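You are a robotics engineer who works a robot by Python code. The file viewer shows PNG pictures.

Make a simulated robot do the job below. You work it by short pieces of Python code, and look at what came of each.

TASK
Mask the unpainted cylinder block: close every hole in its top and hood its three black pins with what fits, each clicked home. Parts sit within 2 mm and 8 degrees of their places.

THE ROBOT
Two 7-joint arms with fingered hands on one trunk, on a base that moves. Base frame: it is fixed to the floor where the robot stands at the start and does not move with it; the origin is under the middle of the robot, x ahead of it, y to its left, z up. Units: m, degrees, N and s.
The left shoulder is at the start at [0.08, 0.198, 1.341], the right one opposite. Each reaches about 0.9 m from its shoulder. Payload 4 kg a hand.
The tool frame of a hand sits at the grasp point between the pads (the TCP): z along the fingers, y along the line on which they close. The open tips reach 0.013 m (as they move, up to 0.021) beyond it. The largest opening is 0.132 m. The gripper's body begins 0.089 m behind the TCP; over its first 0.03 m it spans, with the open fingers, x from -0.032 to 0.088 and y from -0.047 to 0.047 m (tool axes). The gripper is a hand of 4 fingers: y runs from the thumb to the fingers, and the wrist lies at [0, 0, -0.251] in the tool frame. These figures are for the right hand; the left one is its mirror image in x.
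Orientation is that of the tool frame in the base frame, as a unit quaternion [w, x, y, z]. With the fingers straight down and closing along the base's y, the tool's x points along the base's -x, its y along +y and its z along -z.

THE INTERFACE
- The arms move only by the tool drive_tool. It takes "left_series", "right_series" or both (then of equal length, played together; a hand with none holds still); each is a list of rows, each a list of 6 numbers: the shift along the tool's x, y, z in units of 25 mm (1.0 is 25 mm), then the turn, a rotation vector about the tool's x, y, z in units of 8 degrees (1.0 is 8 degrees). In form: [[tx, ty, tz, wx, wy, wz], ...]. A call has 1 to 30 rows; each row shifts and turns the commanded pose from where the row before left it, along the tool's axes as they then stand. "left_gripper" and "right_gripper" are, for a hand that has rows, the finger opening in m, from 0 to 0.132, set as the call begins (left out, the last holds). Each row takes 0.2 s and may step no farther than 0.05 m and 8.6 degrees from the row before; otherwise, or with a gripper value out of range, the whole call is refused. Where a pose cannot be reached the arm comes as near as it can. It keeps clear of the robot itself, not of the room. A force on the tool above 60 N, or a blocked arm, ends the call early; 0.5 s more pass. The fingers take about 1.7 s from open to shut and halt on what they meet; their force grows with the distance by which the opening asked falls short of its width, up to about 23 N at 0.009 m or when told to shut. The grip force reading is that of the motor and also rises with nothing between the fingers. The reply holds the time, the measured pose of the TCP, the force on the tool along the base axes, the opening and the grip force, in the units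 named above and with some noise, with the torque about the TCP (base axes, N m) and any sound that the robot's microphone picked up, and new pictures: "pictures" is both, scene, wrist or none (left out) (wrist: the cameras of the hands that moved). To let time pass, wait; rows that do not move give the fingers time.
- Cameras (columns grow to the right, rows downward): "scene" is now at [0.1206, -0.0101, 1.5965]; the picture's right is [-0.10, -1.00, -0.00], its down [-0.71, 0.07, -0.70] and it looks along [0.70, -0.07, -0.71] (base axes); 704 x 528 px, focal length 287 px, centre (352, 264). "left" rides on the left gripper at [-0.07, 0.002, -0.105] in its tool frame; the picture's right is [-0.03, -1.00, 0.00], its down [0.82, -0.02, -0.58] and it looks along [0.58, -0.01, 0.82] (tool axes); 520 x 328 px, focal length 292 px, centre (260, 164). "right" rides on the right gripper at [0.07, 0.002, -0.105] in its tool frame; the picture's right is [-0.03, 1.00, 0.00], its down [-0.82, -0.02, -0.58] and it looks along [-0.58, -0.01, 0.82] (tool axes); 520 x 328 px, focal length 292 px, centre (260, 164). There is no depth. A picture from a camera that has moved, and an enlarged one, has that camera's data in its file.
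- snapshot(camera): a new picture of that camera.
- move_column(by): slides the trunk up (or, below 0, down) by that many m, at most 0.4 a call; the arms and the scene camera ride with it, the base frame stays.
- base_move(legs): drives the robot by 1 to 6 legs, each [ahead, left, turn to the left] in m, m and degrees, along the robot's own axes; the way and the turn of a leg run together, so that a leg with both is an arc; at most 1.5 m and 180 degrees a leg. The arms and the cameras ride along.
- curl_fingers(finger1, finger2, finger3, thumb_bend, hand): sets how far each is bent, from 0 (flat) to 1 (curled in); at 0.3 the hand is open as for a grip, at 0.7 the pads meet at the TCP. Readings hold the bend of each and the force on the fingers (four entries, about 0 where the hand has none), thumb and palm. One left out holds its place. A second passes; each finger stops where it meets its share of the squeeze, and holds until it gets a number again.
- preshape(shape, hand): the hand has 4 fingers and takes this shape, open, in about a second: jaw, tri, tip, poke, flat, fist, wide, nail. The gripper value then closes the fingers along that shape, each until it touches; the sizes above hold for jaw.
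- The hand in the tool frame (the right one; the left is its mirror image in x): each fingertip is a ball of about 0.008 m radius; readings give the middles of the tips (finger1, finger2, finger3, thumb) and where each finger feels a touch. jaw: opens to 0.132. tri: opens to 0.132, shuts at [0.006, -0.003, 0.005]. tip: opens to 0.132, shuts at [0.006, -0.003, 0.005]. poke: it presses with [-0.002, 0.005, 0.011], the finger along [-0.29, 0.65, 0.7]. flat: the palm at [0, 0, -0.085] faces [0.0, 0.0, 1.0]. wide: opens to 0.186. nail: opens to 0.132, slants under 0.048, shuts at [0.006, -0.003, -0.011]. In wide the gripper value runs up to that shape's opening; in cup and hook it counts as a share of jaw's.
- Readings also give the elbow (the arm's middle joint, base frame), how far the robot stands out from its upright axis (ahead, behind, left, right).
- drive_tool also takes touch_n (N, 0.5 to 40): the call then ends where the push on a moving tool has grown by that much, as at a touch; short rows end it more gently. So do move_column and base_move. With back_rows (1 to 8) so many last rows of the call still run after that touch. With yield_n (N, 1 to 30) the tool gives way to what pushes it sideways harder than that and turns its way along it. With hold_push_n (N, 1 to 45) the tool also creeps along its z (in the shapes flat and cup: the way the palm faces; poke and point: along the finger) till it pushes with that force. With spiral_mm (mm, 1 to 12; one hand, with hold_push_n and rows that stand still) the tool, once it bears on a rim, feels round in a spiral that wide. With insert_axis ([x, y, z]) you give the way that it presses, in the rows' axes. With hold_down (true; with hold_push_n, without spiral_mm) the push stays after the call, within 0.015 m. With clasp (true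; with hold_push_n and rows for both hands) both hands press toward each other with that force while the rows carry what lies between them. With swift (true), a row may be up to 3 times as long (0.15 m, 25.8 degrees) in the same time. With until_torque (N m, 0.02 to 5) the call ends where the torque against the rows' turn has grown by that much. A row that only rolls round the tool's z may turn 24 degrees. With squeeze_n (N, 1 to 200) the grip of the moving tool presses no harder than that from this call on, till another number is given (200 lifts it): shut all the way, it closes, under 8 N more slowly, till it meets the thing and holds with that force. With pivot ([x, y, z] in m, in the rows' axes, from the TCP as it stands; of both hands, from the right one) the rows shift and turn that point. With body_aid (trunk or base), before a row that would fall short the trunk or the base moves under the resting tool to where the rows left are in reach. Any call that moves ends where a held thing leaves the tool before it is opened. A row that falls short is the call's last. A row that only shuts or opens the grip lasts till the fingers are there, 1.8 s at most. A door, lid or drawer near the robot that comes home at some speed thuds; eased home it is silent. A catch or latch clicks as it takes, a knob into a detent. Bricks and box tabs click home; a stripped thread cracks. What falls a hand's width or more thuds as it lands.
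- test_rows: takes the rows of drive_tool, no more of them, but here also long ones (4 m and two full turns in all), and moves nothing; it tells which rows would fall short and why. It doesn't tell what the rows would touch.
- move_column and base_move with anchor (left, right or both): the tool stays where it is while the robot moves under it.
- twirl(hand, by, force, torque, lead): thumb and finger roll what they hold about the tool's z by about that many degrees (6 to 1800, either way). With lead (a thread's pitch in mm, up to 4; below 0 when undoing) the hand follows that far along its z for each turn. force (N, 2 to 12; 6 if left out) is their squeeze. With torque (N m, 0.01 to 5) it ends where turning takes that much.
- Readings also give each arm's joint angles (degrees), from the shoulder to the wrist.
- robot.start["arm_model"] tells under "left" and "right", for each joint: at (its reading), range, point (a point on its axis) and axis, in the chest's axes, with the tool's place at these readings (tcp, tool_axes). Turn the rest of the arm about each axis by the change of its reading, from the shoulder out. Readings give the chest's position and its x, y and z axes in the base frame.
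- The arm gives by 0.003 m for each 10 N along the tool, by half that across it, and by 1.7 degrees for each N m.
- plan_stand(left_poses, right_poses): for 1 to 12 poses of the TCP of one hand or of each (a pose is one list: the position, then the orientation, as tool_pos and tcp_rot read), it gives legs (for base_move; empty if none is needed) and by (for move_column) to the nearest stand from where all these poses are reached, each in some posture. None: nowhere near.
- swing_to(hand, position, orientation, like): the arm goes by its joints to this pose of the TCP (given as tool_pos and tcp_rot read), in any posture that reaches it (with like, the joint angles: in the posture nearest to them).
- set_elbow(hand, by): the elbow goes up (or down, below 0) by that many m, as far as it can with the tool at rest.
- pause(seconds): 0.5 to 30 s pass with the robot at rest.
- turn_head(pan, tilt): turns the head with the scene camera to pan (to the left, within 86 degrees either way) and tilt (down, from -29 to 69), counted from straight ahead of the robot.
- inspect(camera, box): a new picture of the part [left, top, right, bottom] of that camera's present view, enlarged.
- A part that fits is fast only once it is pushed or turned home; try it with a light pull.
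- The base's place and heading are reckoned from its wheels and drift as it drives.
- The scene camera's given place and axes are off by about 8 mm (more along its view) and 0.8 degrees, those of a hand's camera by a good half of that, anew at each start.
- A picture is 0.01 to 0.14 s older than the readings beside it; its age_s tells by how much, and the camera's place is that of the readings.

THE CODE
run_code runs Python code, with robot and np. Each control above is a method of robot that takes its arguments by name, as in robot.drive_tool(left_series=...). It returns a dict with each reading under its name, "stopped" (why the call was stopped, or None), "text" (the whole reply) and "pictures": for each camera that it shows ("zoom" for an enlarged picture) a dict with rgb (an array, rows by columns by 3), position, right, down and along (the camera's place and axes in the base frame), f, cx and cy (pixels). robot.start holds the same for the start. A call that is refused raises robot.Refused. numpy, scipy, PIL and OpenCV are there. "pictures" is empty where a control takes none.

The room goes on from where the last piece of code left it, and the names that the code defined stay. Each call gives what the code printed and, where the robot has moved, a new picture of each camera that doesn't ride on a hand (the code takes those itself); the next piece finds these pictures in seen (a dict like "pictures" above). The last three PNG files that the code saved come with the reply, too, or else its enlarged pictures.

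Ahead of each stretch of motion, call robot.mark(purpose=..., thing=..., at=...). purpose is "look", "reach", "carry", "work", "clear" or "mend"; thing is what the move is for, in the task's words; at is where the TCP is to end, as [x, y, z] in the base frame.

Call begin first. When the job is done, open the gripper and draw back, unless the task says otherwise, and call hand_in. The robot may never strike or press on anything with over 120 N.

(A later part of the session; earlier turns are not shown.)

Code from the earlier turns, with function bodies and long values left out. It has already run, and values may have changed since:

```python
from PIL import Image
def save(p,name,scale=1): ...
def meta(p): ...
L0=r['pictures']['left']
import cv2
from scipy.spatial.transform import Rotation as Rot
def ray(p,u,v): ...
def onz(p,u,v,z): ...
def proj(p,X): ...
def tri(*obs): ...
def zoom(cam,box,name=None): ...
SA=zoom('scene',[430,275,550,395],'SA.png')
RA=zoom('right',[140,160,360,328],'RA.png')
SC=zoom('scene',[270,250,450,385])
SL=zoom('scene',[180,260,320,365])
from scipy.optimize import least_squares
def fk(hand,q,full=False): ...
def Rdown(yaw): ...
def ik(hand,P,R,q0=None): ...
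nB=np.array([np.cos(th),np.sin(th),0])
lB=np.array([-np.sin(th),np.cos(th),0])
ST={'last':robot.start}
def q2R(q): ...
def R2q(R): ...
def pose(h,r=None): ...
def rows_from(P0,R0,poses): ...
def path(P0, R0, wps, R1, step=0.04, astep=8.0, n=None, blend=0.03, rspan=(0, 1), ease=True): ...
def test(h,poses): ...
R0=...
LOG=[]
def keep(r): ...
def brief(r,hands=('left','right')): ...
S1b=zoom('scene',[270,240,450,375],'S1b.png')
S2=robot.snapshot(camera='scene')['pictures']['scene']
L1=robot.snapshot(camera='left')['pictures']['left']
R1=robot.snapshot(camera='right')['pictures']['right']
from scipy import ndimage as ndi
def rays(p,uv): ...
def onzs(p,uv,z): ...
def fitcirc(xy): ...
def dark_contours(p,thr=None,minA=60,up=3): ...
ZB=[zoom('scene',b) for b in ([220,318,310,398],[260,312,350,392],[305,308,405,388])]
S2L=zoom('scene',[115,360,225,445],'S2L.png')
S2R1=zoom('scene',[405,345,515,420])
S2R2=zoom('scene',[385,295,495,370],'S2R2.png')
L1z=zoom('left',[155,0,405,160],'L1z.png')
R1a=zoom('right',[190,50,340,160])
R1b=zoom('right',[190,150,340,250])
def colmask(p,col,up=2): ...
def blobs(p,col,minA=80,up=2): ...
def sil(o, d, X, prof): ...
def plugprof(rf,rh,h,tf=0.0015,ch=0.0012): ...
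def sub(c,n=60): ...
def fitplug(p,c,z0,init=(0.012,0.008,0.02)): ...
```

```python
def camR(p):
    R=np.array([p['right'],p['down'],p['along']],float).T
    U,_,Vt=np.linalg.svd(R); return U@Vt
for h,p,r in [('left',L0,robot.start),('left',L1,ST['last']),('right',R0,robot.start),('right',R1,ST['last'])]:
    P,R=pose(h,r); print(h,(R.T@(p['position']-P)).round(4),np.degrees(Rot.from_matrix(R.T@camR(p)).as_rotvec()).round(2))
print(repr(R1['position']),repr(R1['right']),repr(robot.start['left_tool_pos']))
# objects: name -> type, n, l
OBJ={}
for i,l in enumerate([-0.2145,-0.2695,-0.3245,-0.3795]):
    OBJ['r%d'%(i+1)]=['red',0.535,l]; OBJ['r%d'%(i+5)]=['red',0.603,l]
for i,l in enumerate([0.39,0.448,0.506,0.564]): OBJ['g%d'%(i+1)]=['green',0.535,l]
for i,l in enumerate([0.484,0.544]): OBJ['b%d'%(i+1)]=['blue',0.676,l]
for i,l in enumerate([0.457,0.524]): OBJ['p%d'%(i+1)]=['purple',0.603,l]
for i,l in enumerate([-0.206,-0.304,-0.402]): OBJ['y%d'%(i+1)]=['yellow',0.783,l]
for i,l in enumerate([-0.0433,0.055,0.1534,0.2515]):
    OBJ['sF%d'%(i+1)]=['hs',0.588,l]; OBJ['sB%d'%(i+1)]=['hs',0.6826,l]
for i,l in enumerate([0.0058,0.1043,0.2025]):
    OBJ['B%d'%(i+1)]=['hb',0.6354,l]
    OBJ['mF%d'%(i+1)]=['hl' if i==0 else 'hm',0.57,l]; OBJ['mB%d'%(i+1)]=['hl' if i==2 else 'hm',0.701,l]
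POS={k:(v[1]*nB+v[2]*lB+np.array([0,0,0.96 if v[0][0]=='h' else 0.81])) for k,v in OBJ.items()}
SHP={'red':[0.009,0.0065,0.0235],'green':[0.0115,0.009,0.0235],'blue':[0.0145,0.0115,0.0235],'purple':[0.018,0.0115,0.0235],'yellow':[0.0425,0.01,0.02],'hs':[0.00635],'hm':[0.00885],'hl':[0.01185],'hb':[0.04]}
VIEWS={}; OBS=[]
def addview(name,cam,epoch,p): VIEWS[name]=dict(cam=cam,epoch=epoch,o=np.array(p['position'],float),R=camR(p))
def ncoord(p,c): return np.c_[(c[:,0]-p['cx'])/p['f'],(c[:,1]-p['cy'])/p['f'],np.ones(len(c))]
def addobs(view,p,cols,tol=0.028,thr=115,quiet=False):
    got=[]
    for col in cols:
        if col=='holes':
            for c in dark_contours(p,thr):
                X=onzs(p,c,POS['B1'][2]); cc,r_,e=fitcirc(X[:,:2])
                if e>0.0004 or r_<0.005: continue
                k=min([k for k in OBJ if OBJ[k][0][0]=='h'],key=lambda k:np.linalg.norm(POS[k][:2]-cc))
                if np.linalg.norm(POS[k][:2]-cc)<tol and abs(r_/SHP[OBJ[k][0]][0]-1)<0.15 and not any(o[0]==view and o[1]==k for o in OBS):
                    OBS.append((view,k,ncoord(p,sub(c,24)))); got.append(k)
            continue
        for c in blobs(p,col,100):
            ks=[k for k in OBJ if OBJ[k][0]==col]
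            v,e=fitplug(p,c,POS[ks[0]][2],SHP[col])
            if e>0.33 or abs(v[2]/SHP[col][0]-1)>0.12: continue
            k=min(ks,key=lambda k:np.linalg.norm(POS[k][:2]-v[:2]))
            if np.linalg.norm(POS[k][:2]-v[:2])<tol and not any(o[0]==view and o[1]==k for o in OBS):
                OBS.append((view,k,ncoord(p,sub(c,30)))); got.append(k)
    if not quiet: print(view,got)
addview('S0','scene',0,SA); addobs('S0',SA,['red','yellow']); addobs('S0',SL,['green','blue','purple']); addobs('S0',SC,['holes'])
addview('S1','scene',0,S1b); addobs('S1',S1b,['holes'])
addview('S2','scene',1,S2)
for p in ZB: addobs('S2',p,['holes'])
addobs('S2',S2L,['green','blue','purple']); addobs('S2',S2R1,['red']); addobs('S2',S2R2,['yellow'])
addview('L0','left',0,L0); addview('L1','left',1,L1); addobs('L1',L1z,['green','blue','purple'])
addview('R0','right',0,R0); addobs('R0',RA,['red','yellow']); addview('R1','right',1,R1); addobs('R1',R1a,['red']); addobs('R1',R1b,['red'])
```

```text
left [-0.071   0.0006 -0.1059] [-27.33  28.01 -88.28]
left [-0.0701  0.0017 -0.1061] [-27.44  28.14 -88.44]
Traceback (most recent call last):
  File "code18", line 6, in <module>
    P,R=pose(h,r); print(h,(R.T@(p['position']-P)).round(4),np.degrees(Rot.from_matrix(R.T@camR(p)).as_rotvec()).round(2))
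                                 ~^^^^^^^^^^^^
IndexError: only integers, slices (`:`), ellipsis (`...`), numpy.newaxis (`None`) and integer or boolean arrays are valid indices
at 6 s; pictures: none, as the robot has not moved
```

```python
for h,p,r in [('right',RA,robot.start),('right',R1,ST['last'])]:
    P,R=pose(h,r); print(h,(R.T@(p['position']-P)).round(4),np.degrees(Rot.from_matrix(R.T@camR(p)).as_rotvec()).round(2))
print(repr(R1['position']),repr(R1['right']),repr(robot.start['left_tool_pos']))
OBJ={}
for i,l in enumerate([-0.2145,-0.2695,-0.3245,-0.3795]):
    OBJ['r%d'%(i+1)]=['red',0.535,l]; OBJ['r%d'%(i+5)]=['red',0.603,l]
for i,l in enumerate([0.40,0.458,0.516,0.574]): OBJ['g%d'%(i+1)]=['green',0.535,l]
for i,l in enumerate([0.494,0.554]): OBJ['b%d'%(i+1)]=['blue',0.676,l]
for i,l in enumerate([0.467,0.534]): OBJ['p%d'%(i+1)]=['purple',0.603,l]
for i,l in enumerate([-0.206,-0.304,-0.402]): OBJ['y%d'%(i+1)]=['yellow',0.783,l]
for i,l in enumerate([-0.0433,0.055,0.1534,0.2515]):
    OBJ['sF%d'%(i+1)]=['hs',0.588,l]; OBJ['sB%d'%(i+1)]=['hs',0.6826,l]
for i,l in enumerate([0.0058,0.1043,0.2025]):
    OBJ['B%d'%(i+1)]=['hb',0.6354,l]
    OBJ['mF%d'%(i+1)]=['hl' if i==0 else 'hm',0.57,l]; OBJ['mB%d'%(i+1)]=['hl' if i==2 else 'hm',0.701,l]
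POS={k:(v[1]*nB+v[2]*lB+np.array([0,0,0.96 if v[0][0]=='h' else 0.81])) for k,v in OBJ.items()}
SHP={'red':[0.009,0.0065,0.0235],'green':[0.0115,0.009,0.0235],'blue':[0.0145,0.0115,0.0235],'purple':[0.018,0.0115,0.0235],'yellow':[0.0425,0.01,0.02],'hs':[0.00635],'hm':[0.00885],'hl':[0.01185],'hb':[0.04]}
VIEWS={}; OBS=[]
def addview(name,cam,epoch,p): VIEWS[name]=dict(cam=cam,epoch=epoch,o=np.array(p['position'],float),R=camR(p))
def ncoord(p,c): return np.c_[(c[:,0]-p['cx'])/p['f'],(c[:,1]-p['cy'])/p['f'],np.ones(len(c))]
def addobs(view,p,cols,tol=0.028,thr=115,quiet=False,pc=None):
    got=[]; pc=pc or p
    for col in cols:
        if col=='holes':
            for c in dark_contours(p,thr):
                X=onzs(pc,c,POS['B1'][2]); cc,r_,e=fitcirc(X[:,:2])
                if e>0.0004 or r_<0.005: continue
                k=min([k for k in OBJ if OBJ[k][0][0]=='h'],key=lambda k:np.linalg.norm(POS[k][:2]-cc))
                if np.linalg.norm(POS[k][:2]-cc)<tol and abs(r_/SHP[OBJ[k][0]][0]-1)<0.15 and not any(o[0]==view and o[1]==k for o in OBS):
                    OBS.append((view,k,ncoord(p,sub(c,24)))); got.append(k)
            continue
        for c in blobs(p,col,100):
            ks=[k for k in OBJ if OBJ[k][0]==col]
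            v,e=fitplug(pc,c,POS[ks[0]][2],SHP[col])
            if e>0.33 or abs(v[2]/SHP[col][0]-1)>0.12: continue
            k=min(ks,key=lambda k:np.linalg.norm(POS[k][:2]-v[:2]))
            if np.linalg.norm(POS[k][:2]-v[:2])<tol and not any(o[0]==view and o[1]==k for o in OBS):
                OBS.append((view,k,ncoord(p,sub(c,30)))); got.append(k)
    if not quiet: print(view,got)
addview('S0','scene',0,SA); addobs('S0',SA,['red','yellow']); addobs('S0',SL,['green','blue','purple']); addobs('S0',SC,['holes'])
addview('S1','scene',0,S1b); addobs('S1',S1b,['holes'])
addview('S2','scene',1,S2)
for p in ZB: addobs('S2',p,['holes'])
addobs('S2',S2L,['green','blue','purple']); addobs('S2',S2R1,['red']); addobs('S2',S2R2,['yellow'])
addview('L0','left',0,L0); addview('L1','left',1,L1); addobs('L1',L1z,['green','blue','purple'])
addview('R0','right',0,RA); addobs('R0',RA,['red','yellow']); addview('R1','right',1,R1); addobs('R1',R1a,['red']); addobs('R1',R1b,['red'])
for c in dark_contours(L0,115): print(fitcirc(onzs(L0,c,0.95)[:,:2]))
```

```text
right [ 0.0687  0.0015 -0.1052] [-27.3  -28.07  88.29]
right [ 0.0713  0.0008 -0.106 ] [-27.34 -28.03  88.26]
array([ 0.4301, -0.5969,  1.0358]) array([-9.497e-01,  3.133e-01,  4.000e-04]) [0.5282, 0.0235, 0.9869]
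S0 ['r4', 'r3', 'r2', 'r1', 'r8', 'r7', 'r6', 'r5', 'y3', 'y2', 'y1']
S0 ['g1', 'g2', 'g3', 'g4', 'b1', 'b2', 'p1', 'p2']
S0 ['mF1', 'sF1', 'sF2', 'B1', 'sB1', 'sB2', 'mB1', 'sB3', 'mB2']
S1 ['mF1', 'sF1', 'mF2', 'sF2', 'mF3', 'sF3', 'sF4', 'B1', 'sB1', 'B2', 'sB2', 'mB1', 'B3', 'sB3', 'mB2', 'sB4', 'mB3']
S2 ['mF3', 'mF2', 'sF4', 'sF3', 'B3', 'sB4', 'sB3', 'mB3', 'mB2']
S2 ['mF1', 'sF2', 'B2', 'sB2', 'mB1']
S2 ['sF1', 'B1', 'sB1']
S2 ['g2', 'g1', 'b2', 'b1', 'p1']
S2 ['r1', 'r2', 'r3', 'r4', 'r5', 'r6', 'r7', 'r8']
S2 ['y1', 'y2', 'y3']
L1 ['g1', 'g2', 'b1', 'p1']
R0 ['r5', 'r6', 'r7', 'r8', 'r1', 'r2', 'r3', 'r4', 'y3']
R1 ['r7', 'r3', 'r8', 'r4']
R1 ['r5', 'r1', 'r6', 'r2']
(array([0.49350185, 0.02024939]), np.float64(0.011322149798160422), np.float64(0.005516624820304658))
(array([0.49489774, 0.02022783]), np.float64(0.011658450348144748), np.float64(0.00516225540404071))
(array([0.50324165, 0.02010309]), np.float64(0.011416710104936606), np.float64(0.005367552410494953))
(array([0.50554518, 0.02017755]), np.float64(0.011279678111359959), np.float64(0.005544494133631646))
(array([0.51225296, 0.01998107]), np.float64(0.011781373838307964), np.float64(0.005062462038394084))
(array([0.51423842, 0.02006616]), np.float64(0.011296023238336434), np.float64(0.005375436446980795))
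(array([0.51430458, 0.0201137 ]), np.float64(0.011447278434528656), np.float64(0.00532240839354429))
at 6 s; pictures: none, as the robot has not moved
```

```python
g=cv2.resize(cv2.cvtColor(np.asarray(L0['rgb']).astype(np.uint8),cv2.COLOR_RGB2GRAY),None,fx=3,fy=3,interpolation=cv2.INTER_CUBIC)
cs,_=cv2.findContours((g<120).astype(np.uint8),cv2.RETR_LIST,cv2.CHAIN_APPROX_NONE)
for c in cs:
    c=(c[:,0,:]+0.5)/3
    if np.linalg.norm(c.mean(0)-[433,20])<8:
        c=c[c[:,1]>2]; print(fitcirc(onzs(L0,c,0.95)[:,:2])); OBS.append(('L0','mF2',ncoord(L0,sub(c,24))))
CAL={c:np.zeros(6) for c in ['scene','left','right']}
DRIFT=np.zeros(3); VN={}
EXTRA=[]   # extra constraints: functions(state)->residual array
def viewpose(v,cal,drift,vn):
    V=VIEWS[v]; c=cal[V['cam']]
    R=V['R']@Rot.from_rotvec(c[3:]+vn[3:]).as_matrix(); o=V['o']+V['R']@(c[:3]+vn[:3])
    if V['epoch']==0:
        Rz=Rot.from_euler('z',drift[2]).as_matrix(); R=Rz@R; o=Rz@o+np.array([drift[0],drift[1],0])
    return o,R
def bundle(verbose=True):
    global DRIFT
    names=[k for k in OBJ if any(o[1]==k for o in OBS)]; vs=[v for v in VIEWS if any(o[0]==v for o in OBS)]
    zg=lambda k:'h' if OBJ[k][0][0]=='h' else OBJ[k][0]
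    zs=sorted(set(zg(k) for k in names)); sh=sorted(set(OBJ[k][0] for k in names))
    idx={};x0=[]
    def add(key,val): idx[key]=slice(len(x0),len(x0)+len(val)); x0.extend(val)
    for c in CAL: add(('cal',c),CAL[c])
    add('drift',DRIFT)
    for v in vs: add(('vn',v),VN.get(v,np.zeros(6)))
    for k in names: add(('xy',k),POS[k][:2])
    for z in zs: add(('z',z),[[POS[k][2] for k in names if zg(k)==z][0]])
    for s in sh: add(('sh',s),SHP[s])
    x0=np.array(x0,float); N=len(x0); ar=np.arange(N)
    blocks=[]
    def mk(v,k,nc):
        keys=[('cal',VIEWS[v]['cam']),'drift',('vn',v),('xy',k),('z',zg(k)),('sh',OBJ[k][0])]
        def f(x):
            o,R=viewpose(v,{VIEWS[v]['cam']:x[idx[keys[0]]]},x[idx['drift']],x[idx[keys[2]]])
            d=nc@R.T; X=np.r_[x[idx[keys[3]]],x[idx[keys[4]]]]; s=x[idx[keys[5]]]
            prof=np.array([[0,s[0]]]) if len(s)==1 else plugprof(*s)
            return sil(o,d,X,prof)/(0.0006 if VIEWS[v]['cam']=='scene' else 0.0004)
        return f,np.concatenate([ar[idx[q]] for q in keys])
    for ob in OBS: blocks.append(mk(*ob))
    sig={'scene':np.r_[0.006,0.006,0.010,[np.radians(0.6)]*3],'left':np.r_[0.003,0.003,0.005,[np.radians(0.35)]*3]}; sig['right']=sig['left']
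    def prior(key,s): blocks.append((lambda x:x[idx[key]]/s,ar[idx[key]]))
    for c in CAL: prior(('cal',c),sig[c])
    prior('drift',np.array([0.003,0.003,0.005]))
    for v in vs: prior(('vn',v),np.r_[[0.0003]*3,[0.0008]*3])
    for keys,fn in EXTRA:
        blocks.append(((lambda x,keys=keys,fn=fn:np.atleast_1d(fn(*[x[idx[q]] for q in keys]))),np.concatenate([ar[idx[q]] for q in keys])))
    x=x0.copy()
    for it in range(7):
        H=np.eye(N)*1e-3; gq=np.zeros(N); cost=0
        for f,ii in blocks:
            r0=f(x); J=np.empty((len(r0),len(ii)))
            for j,i in enumerate(ii):
                x[i]+=1e-6; J[:,j]=(f(x)-r0)/1e-6; x[i]-=1e-6
            H[np.ix_(ii,ii)]+=J.T@J; gq[ii]+=J.T@r0; cost+=r0@r0
        dx=np.linalg.solve(H,-gq); x+=dx
        if np.abs(dx).max()<2e-5: break
    sd=np.sqrt(np.diag(np.linalg.inv(H)))
    for c in CAL: CAL[c]=x[idx[('cal',c)]].copy()
    DRIFT=x[idx['drift']].copy()
    for v in vs: VN[v]=x[idx[('vn',v)]].copy()
    for k in names: POS[k]=np.r_[x[idx[('xy',k)]],x[idx[('z',zg(k))]]]
    for s in sh: SHP[s]=list(x[idx[('sh',s)]])
    if verbose:
        print('cost',round(cost,1),'iters',it)
        for c in CAL: print(c,(CAL[c][:3]*1000).round(1),np.degrees(CAL[c][3:]).round(2),'sd',(sd[idx[('cal',c)]][:3]*1000).round(1),np.degrees(sd[idx[('cal',c)]][3:]).round(2))
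        print('drift',DRIFT.round(4))
        print({z:(round(float(x[idx[('z',z)]][0]),4),round(float(sd[idx[('z',z)]][0]*1000),1)) for z in zs})
        print({s:(np.array(SHP[s])*1000).round(2).tolist() for s in sh})
        print('vn',{v:((VN[v][:3]*1000).round(1).tolist(),np.degrees(VN[v][3:]).round(2).tolist()) for v in vs[-8:]})
    return {k:sd[idx[('xy',k)]] for k in names}
def showpos(sd=None,ks=None):
    for k in ks or POS: print(k,POS[k].round(4),'n %.4f l %.4f'%(POS[k]@nB,POS[k]@lB),(sd[k]*1000).round(1) if sd and k in sd else '')
sd=bundle(); showpos(sd)
```

```text
(array([ 0.57809288, -0.05298578]), np.float64(0.009226561077549258), np.float64(8.536256592454884e-05))
cost 382.7 iters 6
scene [ 2.8 -4.4 -7.4] [-0.13 -1.04 -0.33] sd [1.1 2.1 2.1] [0.07 0.08 0.08]
left [ 2.2 -0.9 -1.3] [ 0.01 -0.08 -0.34] sd [1.2 1.8 2.3] [0.2  0.2  0.16]
right [ 1.4 -3.2 -2.3] [ 0.25  0.2  -0.37] sd [0.7 1.6 2.3] [0.06 0.07 0.08]
drift [-0.0013  0.0001  0.0013]
{'blue': (0.7981, 2.8), 'green': (0.7982, 2.8), 'h': (0.9564, 2.7), 'purple': (0.7985, 2.8), 'red': (0.7961, 2.8), 'yellow': (0.7957, 2.8)}
{'blue': [14.89, 11.71, 24.96], 'green': [11.74, 9.21, 24.59], 'hb': [39.8], 'hl': [11.8], 'hm': [8.81], 'hs': [6.31], 'purple': [18.4, 11.75, 24.8], 'red': [9.41, 6.72, 25.55], 'yellow': [42.88, 12.28, 24.8]}
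vn {'S0': ([0.0, -0.1, -0.1], [0.02, -0.01, 0.01]), 'S1': ([-0.0, -0.0, -0.1], [0.03, -0.0, 0.0]), 'S2': ([-0.0, 0.1, 0.1], [-0.05, 0.0, -0.01]), 'L0': ([0.0, -0.1, -0.1], [0.0, 0.0, -0.0]), 'L1': ([-0.0, 0.0, 0.1], [-0.0, -0.01, -0.01]), 'R0': ([0.0, -0.1, -0.1], [-0.04, 0.03, -0.01]), 'R1': ([-0.0, 0.0, 0.1], [0.05, -0.02, 0.01])}
r1 [ 0.4587 -0.3544  0.7961] n 0.5398 l -0.2114 [0.6 0.5]
r5 [ 0.5261 -0.3732  0.7961] n 0.6097 l -0.2106 [0.6 0.6]
r2 [ 0.4436 -0.4083  0.7961] n 0.5404 l -0.2674 [0.6 0.6]
r6 [ 0.511  -0.4271  0.7961] n 0.6103 l -0.2666 [0.6 0.6]
r3 [ 0.4285 -0.4622  0.7961] n 0.5409 l -0.3233 [0.6 0.6]
r7 [ 0.4958 -0.481   0.7961] n 0.6109 l -0.3225 [0.6 0.7]
r4 [ 0.4133 -0.516   0.7961] n 0.5415 l -0.3793 [0.6 0.7]
r8 [ 0.4806 -0.5349  0.7961] n 0.6115 l -0.3785 [0.7 0.7]
g1 [0.626  0.2435 0.7982] n 0.5325 l 0.4094 [1.1 0.9]
g2 [0.6422 0.3014 0.7982] n 0.5318 l 0.4696 [1.1 1. ]
g3 [0.6585 0.3593 0.7982] n 0.5312 l 0.5297 [1.2 1.1]
g4 [0.6748 0.4173 0.7982] n 0.5306 l 0.5899 [1.3 1.1]
b1 [0.7924 0.2988 0.7981] n 0.6767 l 0.5092 [1.3 1. ]
b2 [0.8093 0.3587 0.7981] n 0.6761 l 0.5715 [1.4 1.1]
p1 [0.7125 0.2921 0.7985] n 0.6018 l 0.4803 [1.2 1. ]
p2 [0.7315 0.3596 0.7985] n 0.6012 l 0.5505 [1.3 1.1]
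y1 [ 0.7074 -0.4135  0.7957] n 0.7951 l -0.1983 [0.9 0.8]
y2 [ 0.6803 -0.5098  0.7957] n 0.7960 l -0.2984 [0.9 0.9]
y3 [ 0.6531 -0.606   0.7957] n 0.7970 l -0.3983 [0.9 0.9]
sF1 [ 0.5564 -0.2     0.9564] n 0.5902 l -0.0358 [0.6 0.6]
sB1 [ 0.6488 -0.2258  0.9564] n 0.6862 l -0.0347 [0.7 0.7]
sF2 [ 0.5836 -0.1036  0.9564] n 0.5892 l 0.0644 [0.6 0.7]
sB2 [ 0.676  -0.1295  0.9564] n 0.6852 l 0.0655 [0.7 0.8]
sF3 [ 0.6107 -0.0071  0.9564] n 0.5882 l 0.1646 [0.7 0.8]
sB3 [ 0.7032 -0.033   0.9564] n 0.6842 l 0.1657 [0.7 0.8]
sF4 [0.6379 0.0895 0.9564] n 0.5871 l 0.2649 [0.7 0.9]
sB4 [0.7304 0.0635 0.9564] n 0.6832 l 0.2659 [0.8 1. ]
B1 [ 0.6162 -0.1648  0.9564] n 0.6377 l 0.0148 [0.6 0.7]
mF1 [ 0.5507 -0.1464  0.9564] n 0.5697 l 0.0141 [0.6 0.7]
mB1 [ 0.6798 -0.1825  0.9564] n 0.7037 l 0.0156 [0.7 0.7]
B2 [ 0.6434 -0.0683  0.9564] n 0.6367 l 0.1150 [0.7 0.8]
mF2 [ 0.5798 -0.0505  0.9564] n 0.5706 l 0.1143 [0.6 0.7]
mB2 [ 0.7069 -0.0861  0.9564] n 0.7027 l 0.1158 [0.7 0.8]
B3 [0.6706 0.0282 0.9564] n 0.6357 l 0.2153 [0.7 0.9]
mF3 [0.6069 0.046  0.9564] n 0.5696 l 0.2145 [0.7 0.9]
mB3 [0.736  0.0098 0.9564] n 0.7037 l 0.2160 [0.8 0.9]
at 6 s; pictures: none, as the robot has not moved
```

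```python
robot.mark(purpose='reach',thing='red plug',at=[0.4133,-0.516,0.86])
r=keep(robot.preshape(shape='tri',hand='right')); brief(r,['right']); print(r['right_bend'])
R2=robot.snapshot(camera='right')['pictures']['right']; save(R2,'R2.png',2); print(meta(R2))
```

```text
t 7.2 stopped: None
  right [ 0.4503 -0.5288  0.9302] yaw 73.2 z [ 0.003  0.002 -1.   ] F [-0.6, -0.5, 0.4] T [0.0, -0.01, -0.06] w 0.1318 g 0.1
     tips [[0.0181, 0.0736, 0.0047], [-0.0182, 0.0741, 0.0053], [-0.0176, -0.0739, 0.0052], [0.018, -0.0741, 0.0056]] ff [0.0, 0.1, 0.0, 0.1, 0.0, 0.1]
[0.3, 0.3, 0.3, 0.3]
{'position': [0.4281, -0.5977, 1.0362], 'right': [-0.9492, 0.3146, -0.0011], 'down': [0.256, 0.7747, 0.5781], 'along': [0.1827, 0.5484, -0.8159], 'f': 292.4, 'cx': 260.0, 'cy': 164.0, 'age_s': 0.052}
at 7 s; pictures: scene, R2.png
```

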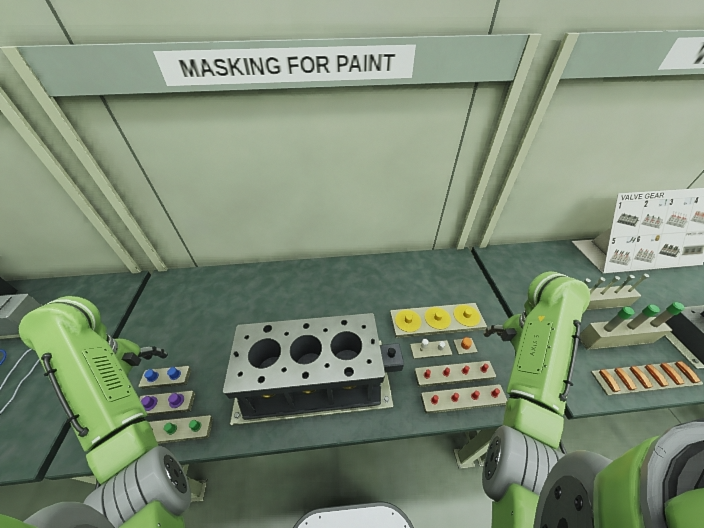

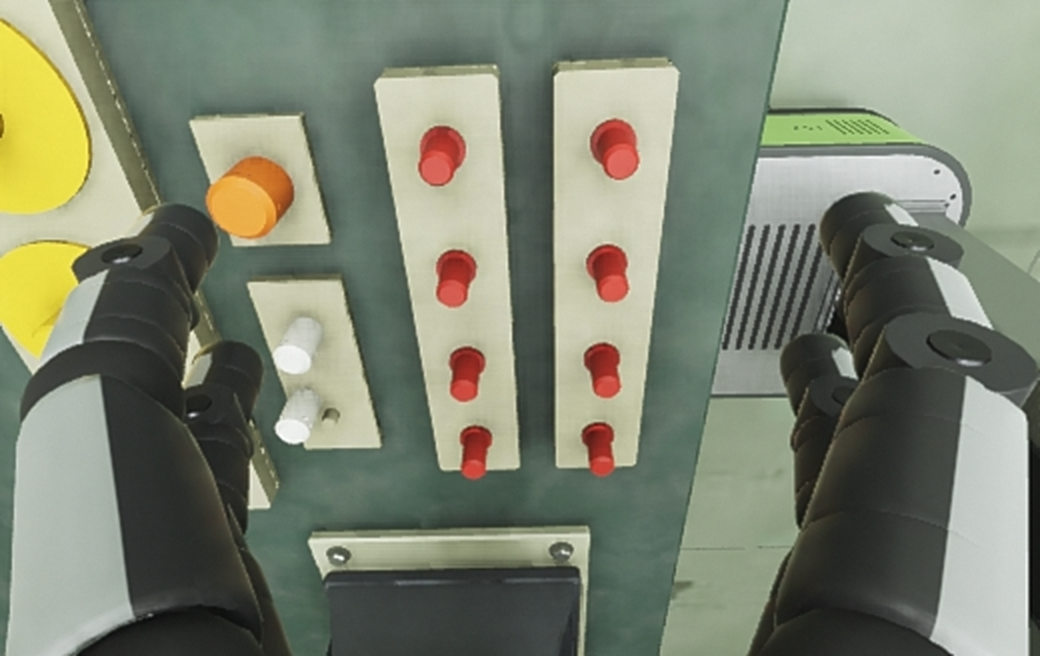

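```python
YAW=74.3
CMD={}
MOUNT={}
def toolpose_from_cam(h,p):
    Rm,tm=MOUNT[h]; R=camR(p)@Rm.T; return np.array(p['position'])-R@tm,R
MS={'left':[],'right':[]}
def addmount(h,p,r):
    P,R=pose(h,r); MS[h].append((R.T@camR(p),R.T@(p['position']-P)))
    MOUNT[h]=(Rot.from_matrix([m[0] for m in MS[h]]).mean().as_matrix(),np.mean([m[1] for m in MS[h]],0))
addmount('left',L0,robot.start); addmount('left',L1,LOG[1]); addmount('right',RA,robot.start); addmount('right',R1,LOG[1]); addmount('right',R2,LOG[2])
def snap(h):
    r=robot.snapshot(camera=h); return r['pictures'][h]
def here(h):
    return toolpose_from_cam(h,snap(h))
def go(h,wps,R1=None,grip=None,start=None,show=True,step=0.04,blend=0.03,rspan=(0,1),n=None,**kw):
    P0,R0_=start or here(h)
    R1=Rdown(YAW) if R1 is None else R1
    ps=path(P0,R0_,wps,R1,step=step,blend=blend,rspan=rspan,n=n); rows=rows_from(P0,R0_,ps)
    a={h+'_series':rows}
    if grip is not None: a[h+'_gripper']=grip
    r=keep(robot.drive_tool(**a,**kw)); CMD[h]=ps[-1]
    p=snap(h); addmount(h,p,r)
    if show:
        brief(r,[h]); P,R=toolpose_from_cam(h,p); print('     by cam',P.round(4),'miss mm',((P-ps[-1][0])*1000).round(1),'deg',np.degrees(Rot.from_matrix(R@R1.T).as_rotvec()).round(2))
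    return r
Rg=Rdown(YAW)
T=POS['r4']-Rg@np.array([0.006,-0.003,0]); T[2]=0.852
robot.mark(purpose='reach',thing='red plug',at=T.tolist())
r=go('right',[T],grip=0.036,step=0.02); print(r['right_bend'])
R3=snap('right'); save(R3,'R3.png',2); print(meta(R3))
```

```text
t 8.8 stopped: None
  > right joints allow a turn about the tool's z of: [270.0, -100.0]
  right [ 0.4115 -0.5078  0.852 ] yaw 74.2 z [-0.005  0.004 -1.   ] F [0.2, -0.4, -0.5] T [0.01, -0.01, 0.05] w 0.0473 g 2.0
     tips [[0.0178, 0.0295, 0.0067], [-0.018, 0.0289, 0.0065], [-0.0187, -0.0279, 0.0065], [0.0179, -0.0357, 0.0062]] ff [0.1, 0.0, 0.0, 0.1, 0.0, 0.1]
     by cam [ 0.4115 -0.5078  0.8532] miss mm [-0.6  1.6  1.2] deg [ 0.2   0.15 -0.13]
[0.57, 0.57, 0.57, 0.53]
{'position': [0.3913, -0.5759, 0.9592], 'right': [-0.9548, 0.2972, 0.0029], 'down': [0.244, 0.7783, 0.5786], 'along': [0.1696, 0.5531, -0.8157], 'f': 292.4, 'cx': 260.0, 'cy': 164.0, 'age_s': 0.046}
at 9 s; pictures: scene, R3.png
```

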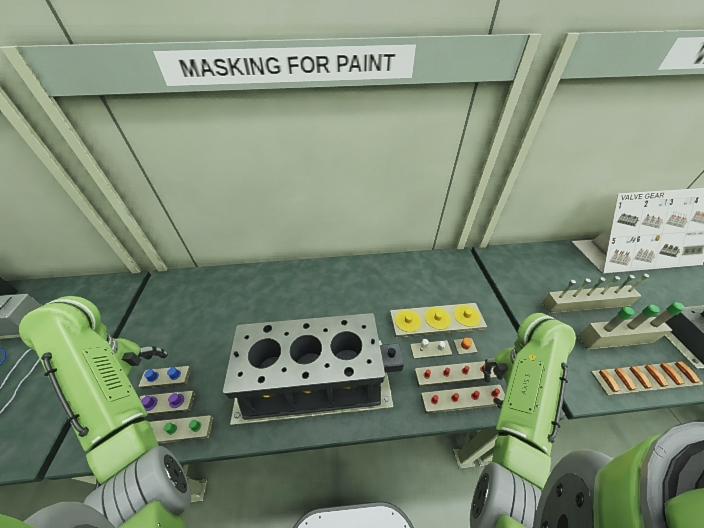

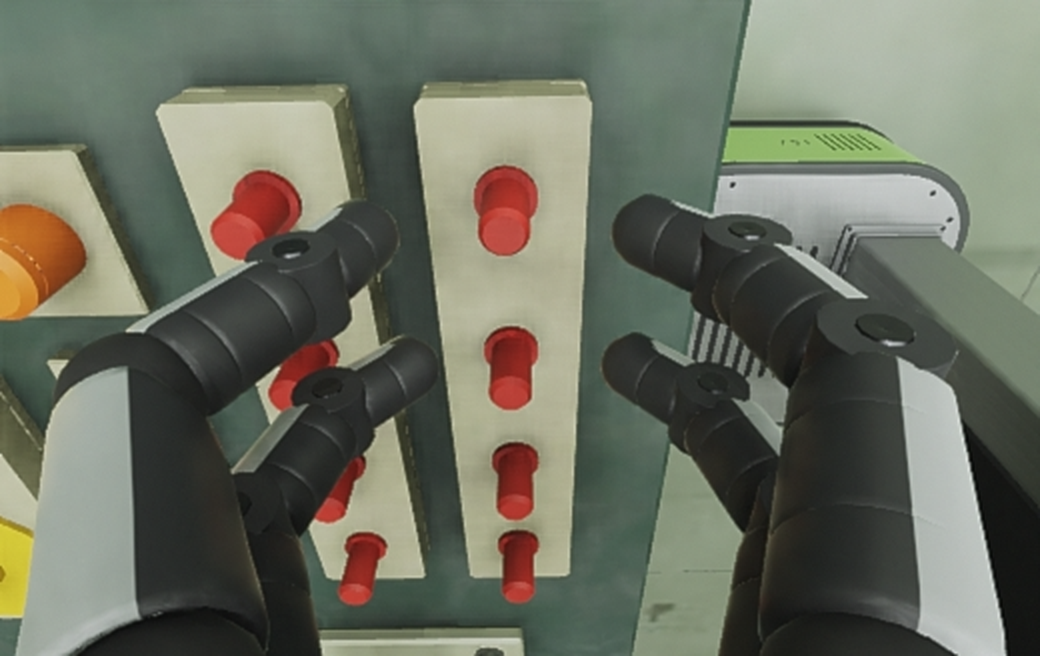

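```python
r=robot.snapshot(camera='right'); print(r['text']); print(r.keys())
R4=r['pictures']['right']; print(meta(R4))
R4z=zoom('right',[150,70,370,215],'R4z.png')
```

```text
taken
dict_keys(['stopped', 'text', 'taken', 'pictures'])
{'position': [0.3913, -0.5758, 0.959], 'right': [-0.9548, 0.2972, 0.0031], 'down': [0.244, 0.7783, 0.5786], 'along': [0.1695, 0.5532, -0.8156], 'f': 292.4, 'cx': 260.0, 'cy': 164.0, 'age_s': 0.019}
at 9 s; pictures: R4z.png
```

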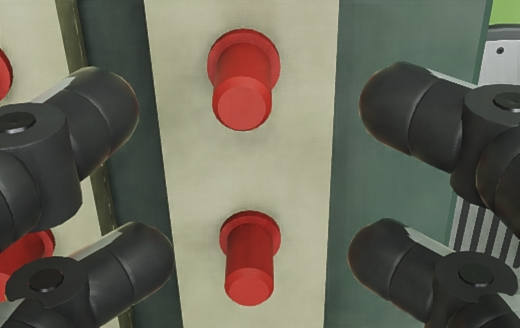

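```python
def darkedge(p,c0,r0,angs,up=1):
    g=np.asarray(p['rgb']).astype(float).mean(2); pts=[]
    for a in np.radians(angs):
        rr=np.linspace(r0*0.75,r0*1.25,60); u=c0[0]+rr*np.cos(a); v=c0[1]-rr*np.sin(a)
        s=ndi.map_coordinates(g,[v-0.5,u-0.5],order=1); d=np.gradient(ndi.gaussian_filter1d(s,1.5)); i=np.argmax(d)
        if d[i]>0.8: pts.append([u[i],v[i]])
    return np.array(pts)
def tipfit(p,c0,r0,angs):
    for _ in range(2):
        pts=darkedge(p,c0,r0,angs); d=ncoord(p,pts); d/=np.linalg.norm(d,axis=1)[:,None]
        w=np.linalg.lstsq(d,np.ones(len(d)),rcond=None)[0]; ax=w/np.linalg.norm(w); half=np.arccos(1/np.linalg.norm(w))
        c0=np.array([p['cx']+p['f']*ax[0]/ax[2],p['cy']+p['f']*ax[1]/ax[2]]); r0=np.linalg.norm(pts-c0,axis=1).mean()
    return ax,half,pts,c0,r0
TF={}
im=np.asarray(R4z['rgb']).astype(np.uint8).copy()
for k,c0,r0,angs in [('th',(97,108),41,np.arange(-45,105,6)),('f1',(402,104),42,np.arange(80,225,6)),('f3',(138,257),36,np.arange(-45,105,6)),('f2',(385,254),36,np.arange(80,225,6))]:
    ax,half,pts,c,r_=tipfit(R4z,c0,r0,angs); TF[k]=(ax,half)
    Rm,tm=MOUNT['right']; d=Rm@Rot.from_rotvec(CAL['right'][3:]).as_matrix()@ax; o=tm+Rm@CAL['right'][:3]
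    X=o+d*(0.0065-o[2])/d[2]; print(k,c.round(1),round(r_,1),(X*1000).round(1),'radius',round(np.sin(half)*np.linalg.norm(X-o)*1000,2))
    for q in pts: cv2.circle(im,(int(q[0]),int(q[1])),1,(0,255,0),-1)
Image.fromarray(im).resize((1040,656)).save('t.png')
print(MOUNT['right'][1])
addview('R4','right',1,R4); addobs('R4',R4z,['red']); addobs('R4',zoom('right',[150,200,370,328]),['red']);addobs('R4',zoom('right',[60,60,220,160]),['red'])
addview('R2','right',1,R2); addobs('R2',R2,['red'])
sd=bundle(); showpos(sd,['r4','r3','sF1','sB4'])
```

```text
th [ 96.7 110.8] 40.8 [ 19.7 -29.2   6.5] radius 7.56
f1 [402.4 105.5] 42.3 [19.8 28.1  6.5] radius 7.8
f3 [144.9 258.1] 32.5 [-15.8 -24.3   6.5] radius 7.09
f2 [386.7 256.6] 37.5 [-16.3  28.5   6.5] radius 8.12
[ 0.07071251  0.00121631 -0.10619267]
R4 ['r3', 'r4']
R4 ['r5', 'r1', 'r2']
R4 ['r8']
R2 ['r5', 'r1', 'r6', 'r2', 'r7', 'r3', 'r8', 'r4']
cost 647.7 iters 4
scene [ 3.  -4.4 -7.9] [-0.12 -1.03 -0.34] sd [1.  2.1 2. ] [0.07 0.07 0.08]
left [ 2.4 -1.  -1.3] [-0.   -0.07 -0.33] sd [1.2 1.8 2.3] [0.2  0.2  0.15]
right [ 0.9 -2.8 -2.6] [ 0.35  0.18 -0.37] sd [0.7 1.6 2.2] [0.05 0.06 0.07]
drift [-0.0013  0.0003  0.0008]
{'blue': (0.7978, 2.8), 'green': (0.7979, 2.8), 'h': (0.9563, 2.7), 'purple': (0.7982, 2.8), 'red': (0.7959, 2.7), 'yellow': (0.7953, 2.8)}
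{'blue': [14.9, 11.72, 24.98], 'green': [11.75, 9.22, 24.61], 'hb': [39.84], 'hl': [11.81], 'hm': [8.82], 'hs': [6.32], 'purple': [18.41, 11.76, 24.82], 'red': [9.36, 6.71, 25.6], 'yellow': [42.93, 12.29, 24.84]}
vn {'S1': ([-0.0, -0.0, -0.1], [0.02, -0.01, -0.0]), 'S2': ([0.0, 0.1, 0.1], [-0.04, 0.01, -0.0]), 'L0': ([0.0, -0.1, -0.1], [0.0, 0.0, -0.0]), 'L1': ([-0.0, 0.1, 0.1], [-0.01, -0.01, -0.0]), 'R0': ([0.0, -0.1, -0.1], [-0.08, 0.02, -0.0]), 'R1': ([0.2, -0.5, -0.2], [0.06, 0.01, 0.02]), 'R4': ([-0.7, -0.4, -0.0], [0.01, -0.05, -0.01]), 'R2': ([0.4, 0.9, 0.3], [0.02, 0.02, -0.02])}
r4 [ 0.4131 -0.5167  0.7959] n 0.5415 l -0.3800 [0.6 0.6]
r3 [ 0.4283 -0.4628  0.7959] n 0.5410 l -0.3240 [0.5 0.5]
sF1 [ 0.5564 -0.2004  0.9563] n 0.5903 l -0.0362 [0.6 0.6]
sB4 [0.7306 0.0632 0.9563] n 0.6835 l 0.2657 [0.8 0.9]
at 9 s; pictures: t.png
```

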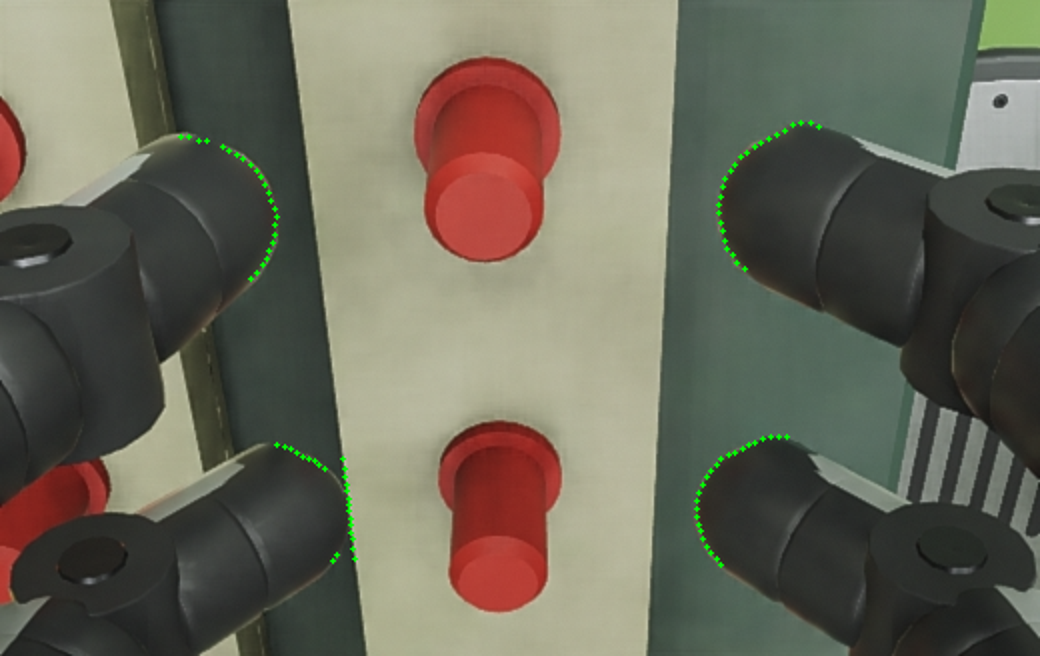

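```python
MOUNT['right']=(MOUNT['right'][0],np.array([0.0703,0.0015,-0.1055]))
MOUNT['left']=(MOUNT['left'][0],np.array([-0.0703,0.0015,-0.1055]))
def addmount(h,p,r):
    P,R=pose(h,r); MS[h].append((R.T@camR(p),R.T@(p['position']-P)))
def tipcon(h,ax,X,sy=0.0005):
    def fn(c):
        Rm,tm=MOUNT[h]; d=Rm@Rot.from_rotvec(c[3:]).as_matrix()@ax; o=tm+Rm@c[:3]
        Y=o+d*(X[2]-o[2])/d[2]; return np.array([(Y[0]-X[0])/0.0004,(Y[1]-X[1])/sy])
    EXTRA.append(([('cal',h)],fn))
tipcon('right',TF['f1'][0],[0.018,0.029,0.0065]); tipcon('right',TF['f2'][0],[-0.018,0.029,0.0065]); tipcon('right',TF['th'][0],[0.018,-0.030,0.0065],0.002)
for c in ['green','blue','purple']: EXTRA.append(([('z','red'),('z',c)],lambda a,b:(a-b)/0.001))
sd=bundle(); showpos(sd,['r4','r3','sF1','sB4'])
def calib(p,cam):
    c=CAL[cam]; R=camR(p); Rc=R@Rot.from_rotvec(c[3:]).as_matrix()
    q=dict(p); q['position']=np.array(p['position'])+R@c[:3]; q['right'],q['down'],q['along']=Rc[:,0],Rc[:,1],Rc[:,2]; return q
def zoom_at(cam,X,w,name=None):
    p=calib(snap(cam),cam); u,v=proj(p,X); H,W=p['rgb'].shape[:2]; hw=w/2; hh=w/2*H/W
    u=np.clip(u,hw,W-hw); v=np.clip(v,hh,H-hh)
    return zoom(cam,[u-hw,v-hh,u+hw,v+hh],name)
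def locate(h,k,p):
    col=OBJ[k][0]; pc=calib(p,h); u=proj(pc,POS[k]+[0,0,0.01])
    c=min(blobs(p,col,100),key=lambda c:np.linalg.norm(c.mean(0)-u)); c=sub(c,90); d=rays(pc,c); o=pc['position']
    s=least_squares(lambda v:sil(o,d,[v[0],v[1],POS[k][2]],plugprof(*SHP[col]))*1000,POS[k][:2],x_scale=0.001,loss='cauchy',f_scale=0.2)
    return np.r_[s.x,POS[k][2]],np.median(np.abs(s.fun))
X,e=locate('right','r4',R4z); print(X,e)
PIN={'right':np.array([0.018,0.0,0.006]),'left':np.array([-0.018,0.0,0.006])}
T=X+[0,0,0.013]-Rg@PIN['right']
robot.mark(purpose='reach',thing='red plug',at=T.tolist())
r=go('right',[T+[0,0,0.016],T],grip=0.026,step=0.012,blend=0.01)
R5=snap('right'); R5z=zoom('right',[180,70,340,180],'R5z.png')
X2,e=locate('right','r4',R5z); P,R=here('right'); print(X2,e,'plug in tool',(R.T@(X2+[0,0,0.013]-P)*1000).round(1))
```

```text
cost 651.6 iters 1
scene [ 3.  -5.4 -8.2] [-0.14 -1.03 -0.35] sd [1.  1.2 1.1] [0.06 0.07 0.07]
left [ 2.7 -0.9 -1.8] [-0.   -0.05 -0.34] sd [1.1 1.1 0.9] [0.2  0.19 0.15]
right [ 1.4 -1.4 -3.8] [ 0.35  0.18 -0.38] sd [0.4 0.2 0.9] [0.05 0.06 0.07]
drift [-0.0016  0.0001  0.0008]
{'blue': (0.7979, 0.9), 'green': (0.7982, 0.9), 'h': (0.9573, 1.0), 'purple': (0.7984, 0.9), 'red': (0.798, 0.8), 'yellow': (0.7974, 0.8)}
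{'blue': [14.91, 11.73, 24.99], 'green': [11.76, 9.22, 24.63], 'hb': [39.82], 'hl': [11.8], 'hm': [8.81], 'hs': [6.32], 'purple': [18.42, 11.76, 24.85], 'red': [9.35, 6.7, 25.57], 'yellow': [42.86, 12.28, 24.8]}
vn {'S1': ([-0.1, -0.1, -0.0], [0.03, -0.01, -0.0]), 'S2': ([0.0, 0.1, 0.0], [-0.05, 0.02, 0.0]), 'L0': ([0.1, -0.1, -0.1], [0.0, 0.01, -0.0]), 'L1': ([-0.0, 0.1, 0.1], [-0.0, -0.01, -0.01]), 'R0': ([0.1, -0.2, -0.1], [-0.07, 0.02, -0.01]), 'R1': ([0.2, -0.5, -0.2], [0.06, 0.01, 0.02]), 'R4': ([-0.7, -0.4, -0.1], [0.0, -0.05, -0.01]), 'R2': ([0.4, 0.9, 0.3], [0.02, 0.02, -0.01])}
r4 [ 0.4128 -0.5163  0.798 ] n 0.5411 l -0.3796 [0.3 0.5]
r3 [ 0.428  -0.4624  0.798 ] n 0.5406 l -0.3237 [0.3 0.4]
sF1 [ 0.5564 -0.2006  0.9573] n 0.5903 l -0.0364 [0.5 0.5]
sB4 [0.7304 0.063  0.9573] n 0.6834 l 0.2654 [0.7 0.9]
[ 0.41213739 -0.51549528  0.79795942] 0.06925783983254777
t 10.6 stopped: None
  > right joints allow a turn about the tool's z of: [250.0, -100.0]
  right [ 0.4181 -0.4981  0.8149] yaw 74.7 z [ 0.003  0.002 -1.   ] F [0.6, 0.6, 0.1] T [0.0, 0.03, 0.01] w 0.026 g 0.0
     tips [[0.018, 0.0214, 0.0045], [-0.0177, 0.0206, 0.0052], [-0.0184, -0.0217, 0.0054], [0.0179, -0.0213, 0.0043]] ff [0.0, 0.0, 0.1, 0.1, 0.0, 0.0]
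     by cam [ 0.4172 -0.498   0.8143] miss mm [ 0.2  0.1 -2.6] deg [ 0.09 -0.04  0.4 ]
[ 0.41195218 -0.51542845  0.79795942] 0.07723575712781458 plug in tool [18.2  0.4  3.3]
at 11 s; pictures: scene, R5z.png
```

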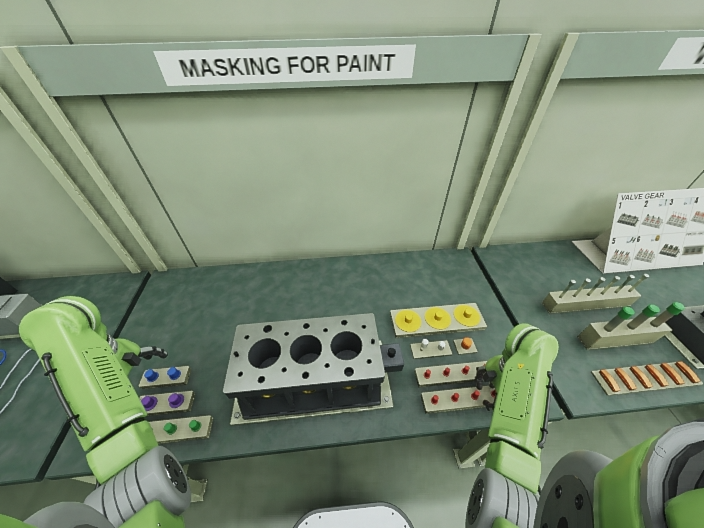

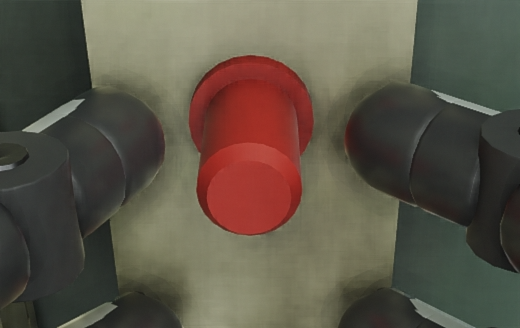

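```python
robot.mark(purpose='reach',thing='red plug',at=here('right')[0].tolist())
r=keep(robot.drive_tool(right_series=[[0,0,0,0,0,0]],right_gripper=0.0)); brief(r,['right']); print(r['right_bend'])
R6z=zoom('right',[180,70,340,180],'R6z.png')
X2,e=locate('right','r4',R6z); P,R=here('right'); print(X2,e,'plug in tool',(R.T@(X2+[0,0,0.013]-P)*1000).round(1),P)
save(snap('right'),'R6.png',2)
```

```text
t 11.8 stopped: None
  > left_mean force: [0.08, -0.08, 0.1]
  > right_mean force: [0.01, 0.05, 0.09]
  > right_touch: [[0.0177, 0.0065, 0.0058], -, -, [0.0189, -0.0074, 0.0056]]
  > right joints allow a turn about the tool's z of: [250.0, -100.0]
  right [ 0.4181 -0.4981  0.8152] yaw 74.7 z [ 0.003  0.002 -1.   ] F [-0.1, -0.2, -0.4] T [0.02, -0.02, 0.03] w 0.0067 g 20.8
     tips [[0.0181, 0.0127, 0.0053], [-0.0185, 0.0069, 0.0046], [-0.0187, -0.0072, 0.0046], [0.0181, -0.0144, 0.0053]] ff [1.6, 0.0, 0.0, 0.1, 1.6, 0.0]
[0.67, 0.7, 0.7, 0.67]
[ 0.41169464 -0.51535296  0.79795942] 0.1277923445765078 plug in tool [18.1  0.7  3.5] [ 0.4171725  -0.49812966  0.81451531]
at 12 s; pictures: scene, R6z.png, R6.png
```

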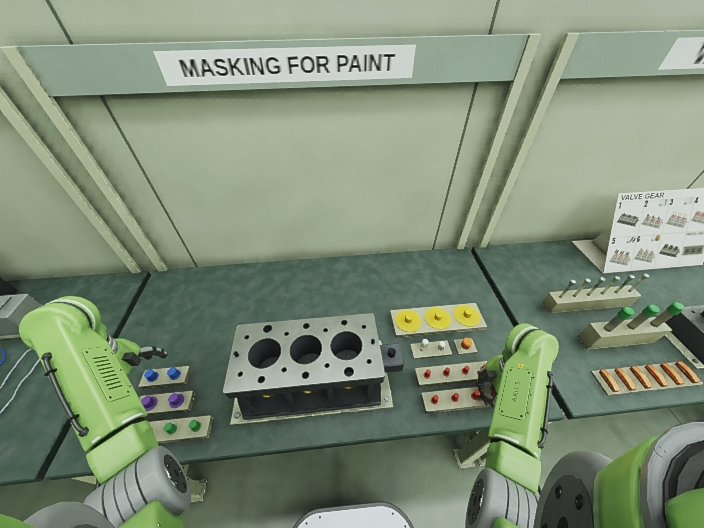

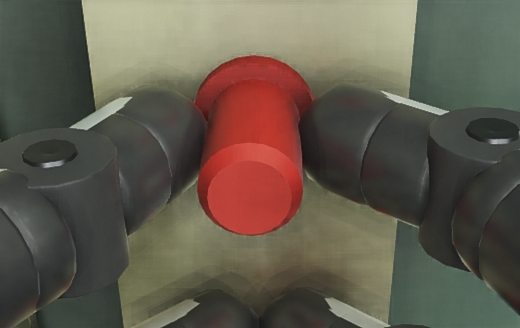

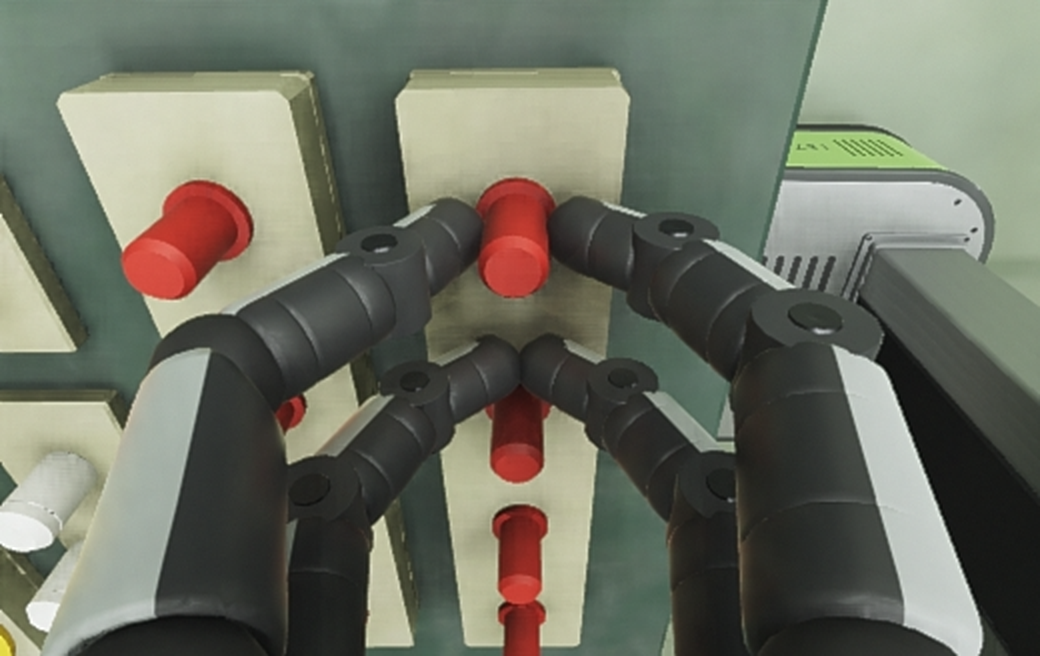

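```python
P,R=here('right')
robot.mark(purpose='carry',thing='red plug',at=(P+[0,0,0.04]).tolist())
r=go('right',[P+[0,0,0.04]],R1=R,step=0.012)
R7z=zoom('right',[180,50,340,180],'R7z.png')
P,R=here('right'); Sz=zoom_at('scene',P+R@PIN['right'],60,'Sz.png')
```

```text
t 13.5 stopped: None
  > right_touch: [[0.018, 0.007, 0.0043], -, -, [0.0187, -0.0075, 0.0054]]
  > right joints allow a turn about the tool's z of: [270.0, -100.0]
  right [ 0.4176 -0.497   0.8555] yaw 74.7 z [ 0.003  0.002 -1.   ] F [-0.1, -0.3, -0.3] T [0.02, -0.02, -0.01] w 0.0075 g 23.0
     tips [[0.0183, 0.0113, 0.004], [-0.0178, 0.0048, 0.0041], [-0.0177, -0.0056, 0.0039], [0.0186, -0.0114, 0.0049]] ff [21.6, 0.0, 0.1, 0.0, 20.6, 0.0]
     by cam [ 0.4176 -0.4984  0.8562] miss mm [ 0.5 -0.2  1.7] deg [-0.03 -0.06  0.06]
at 14 s; pictures: scene, R7z.png, Sz.png
```

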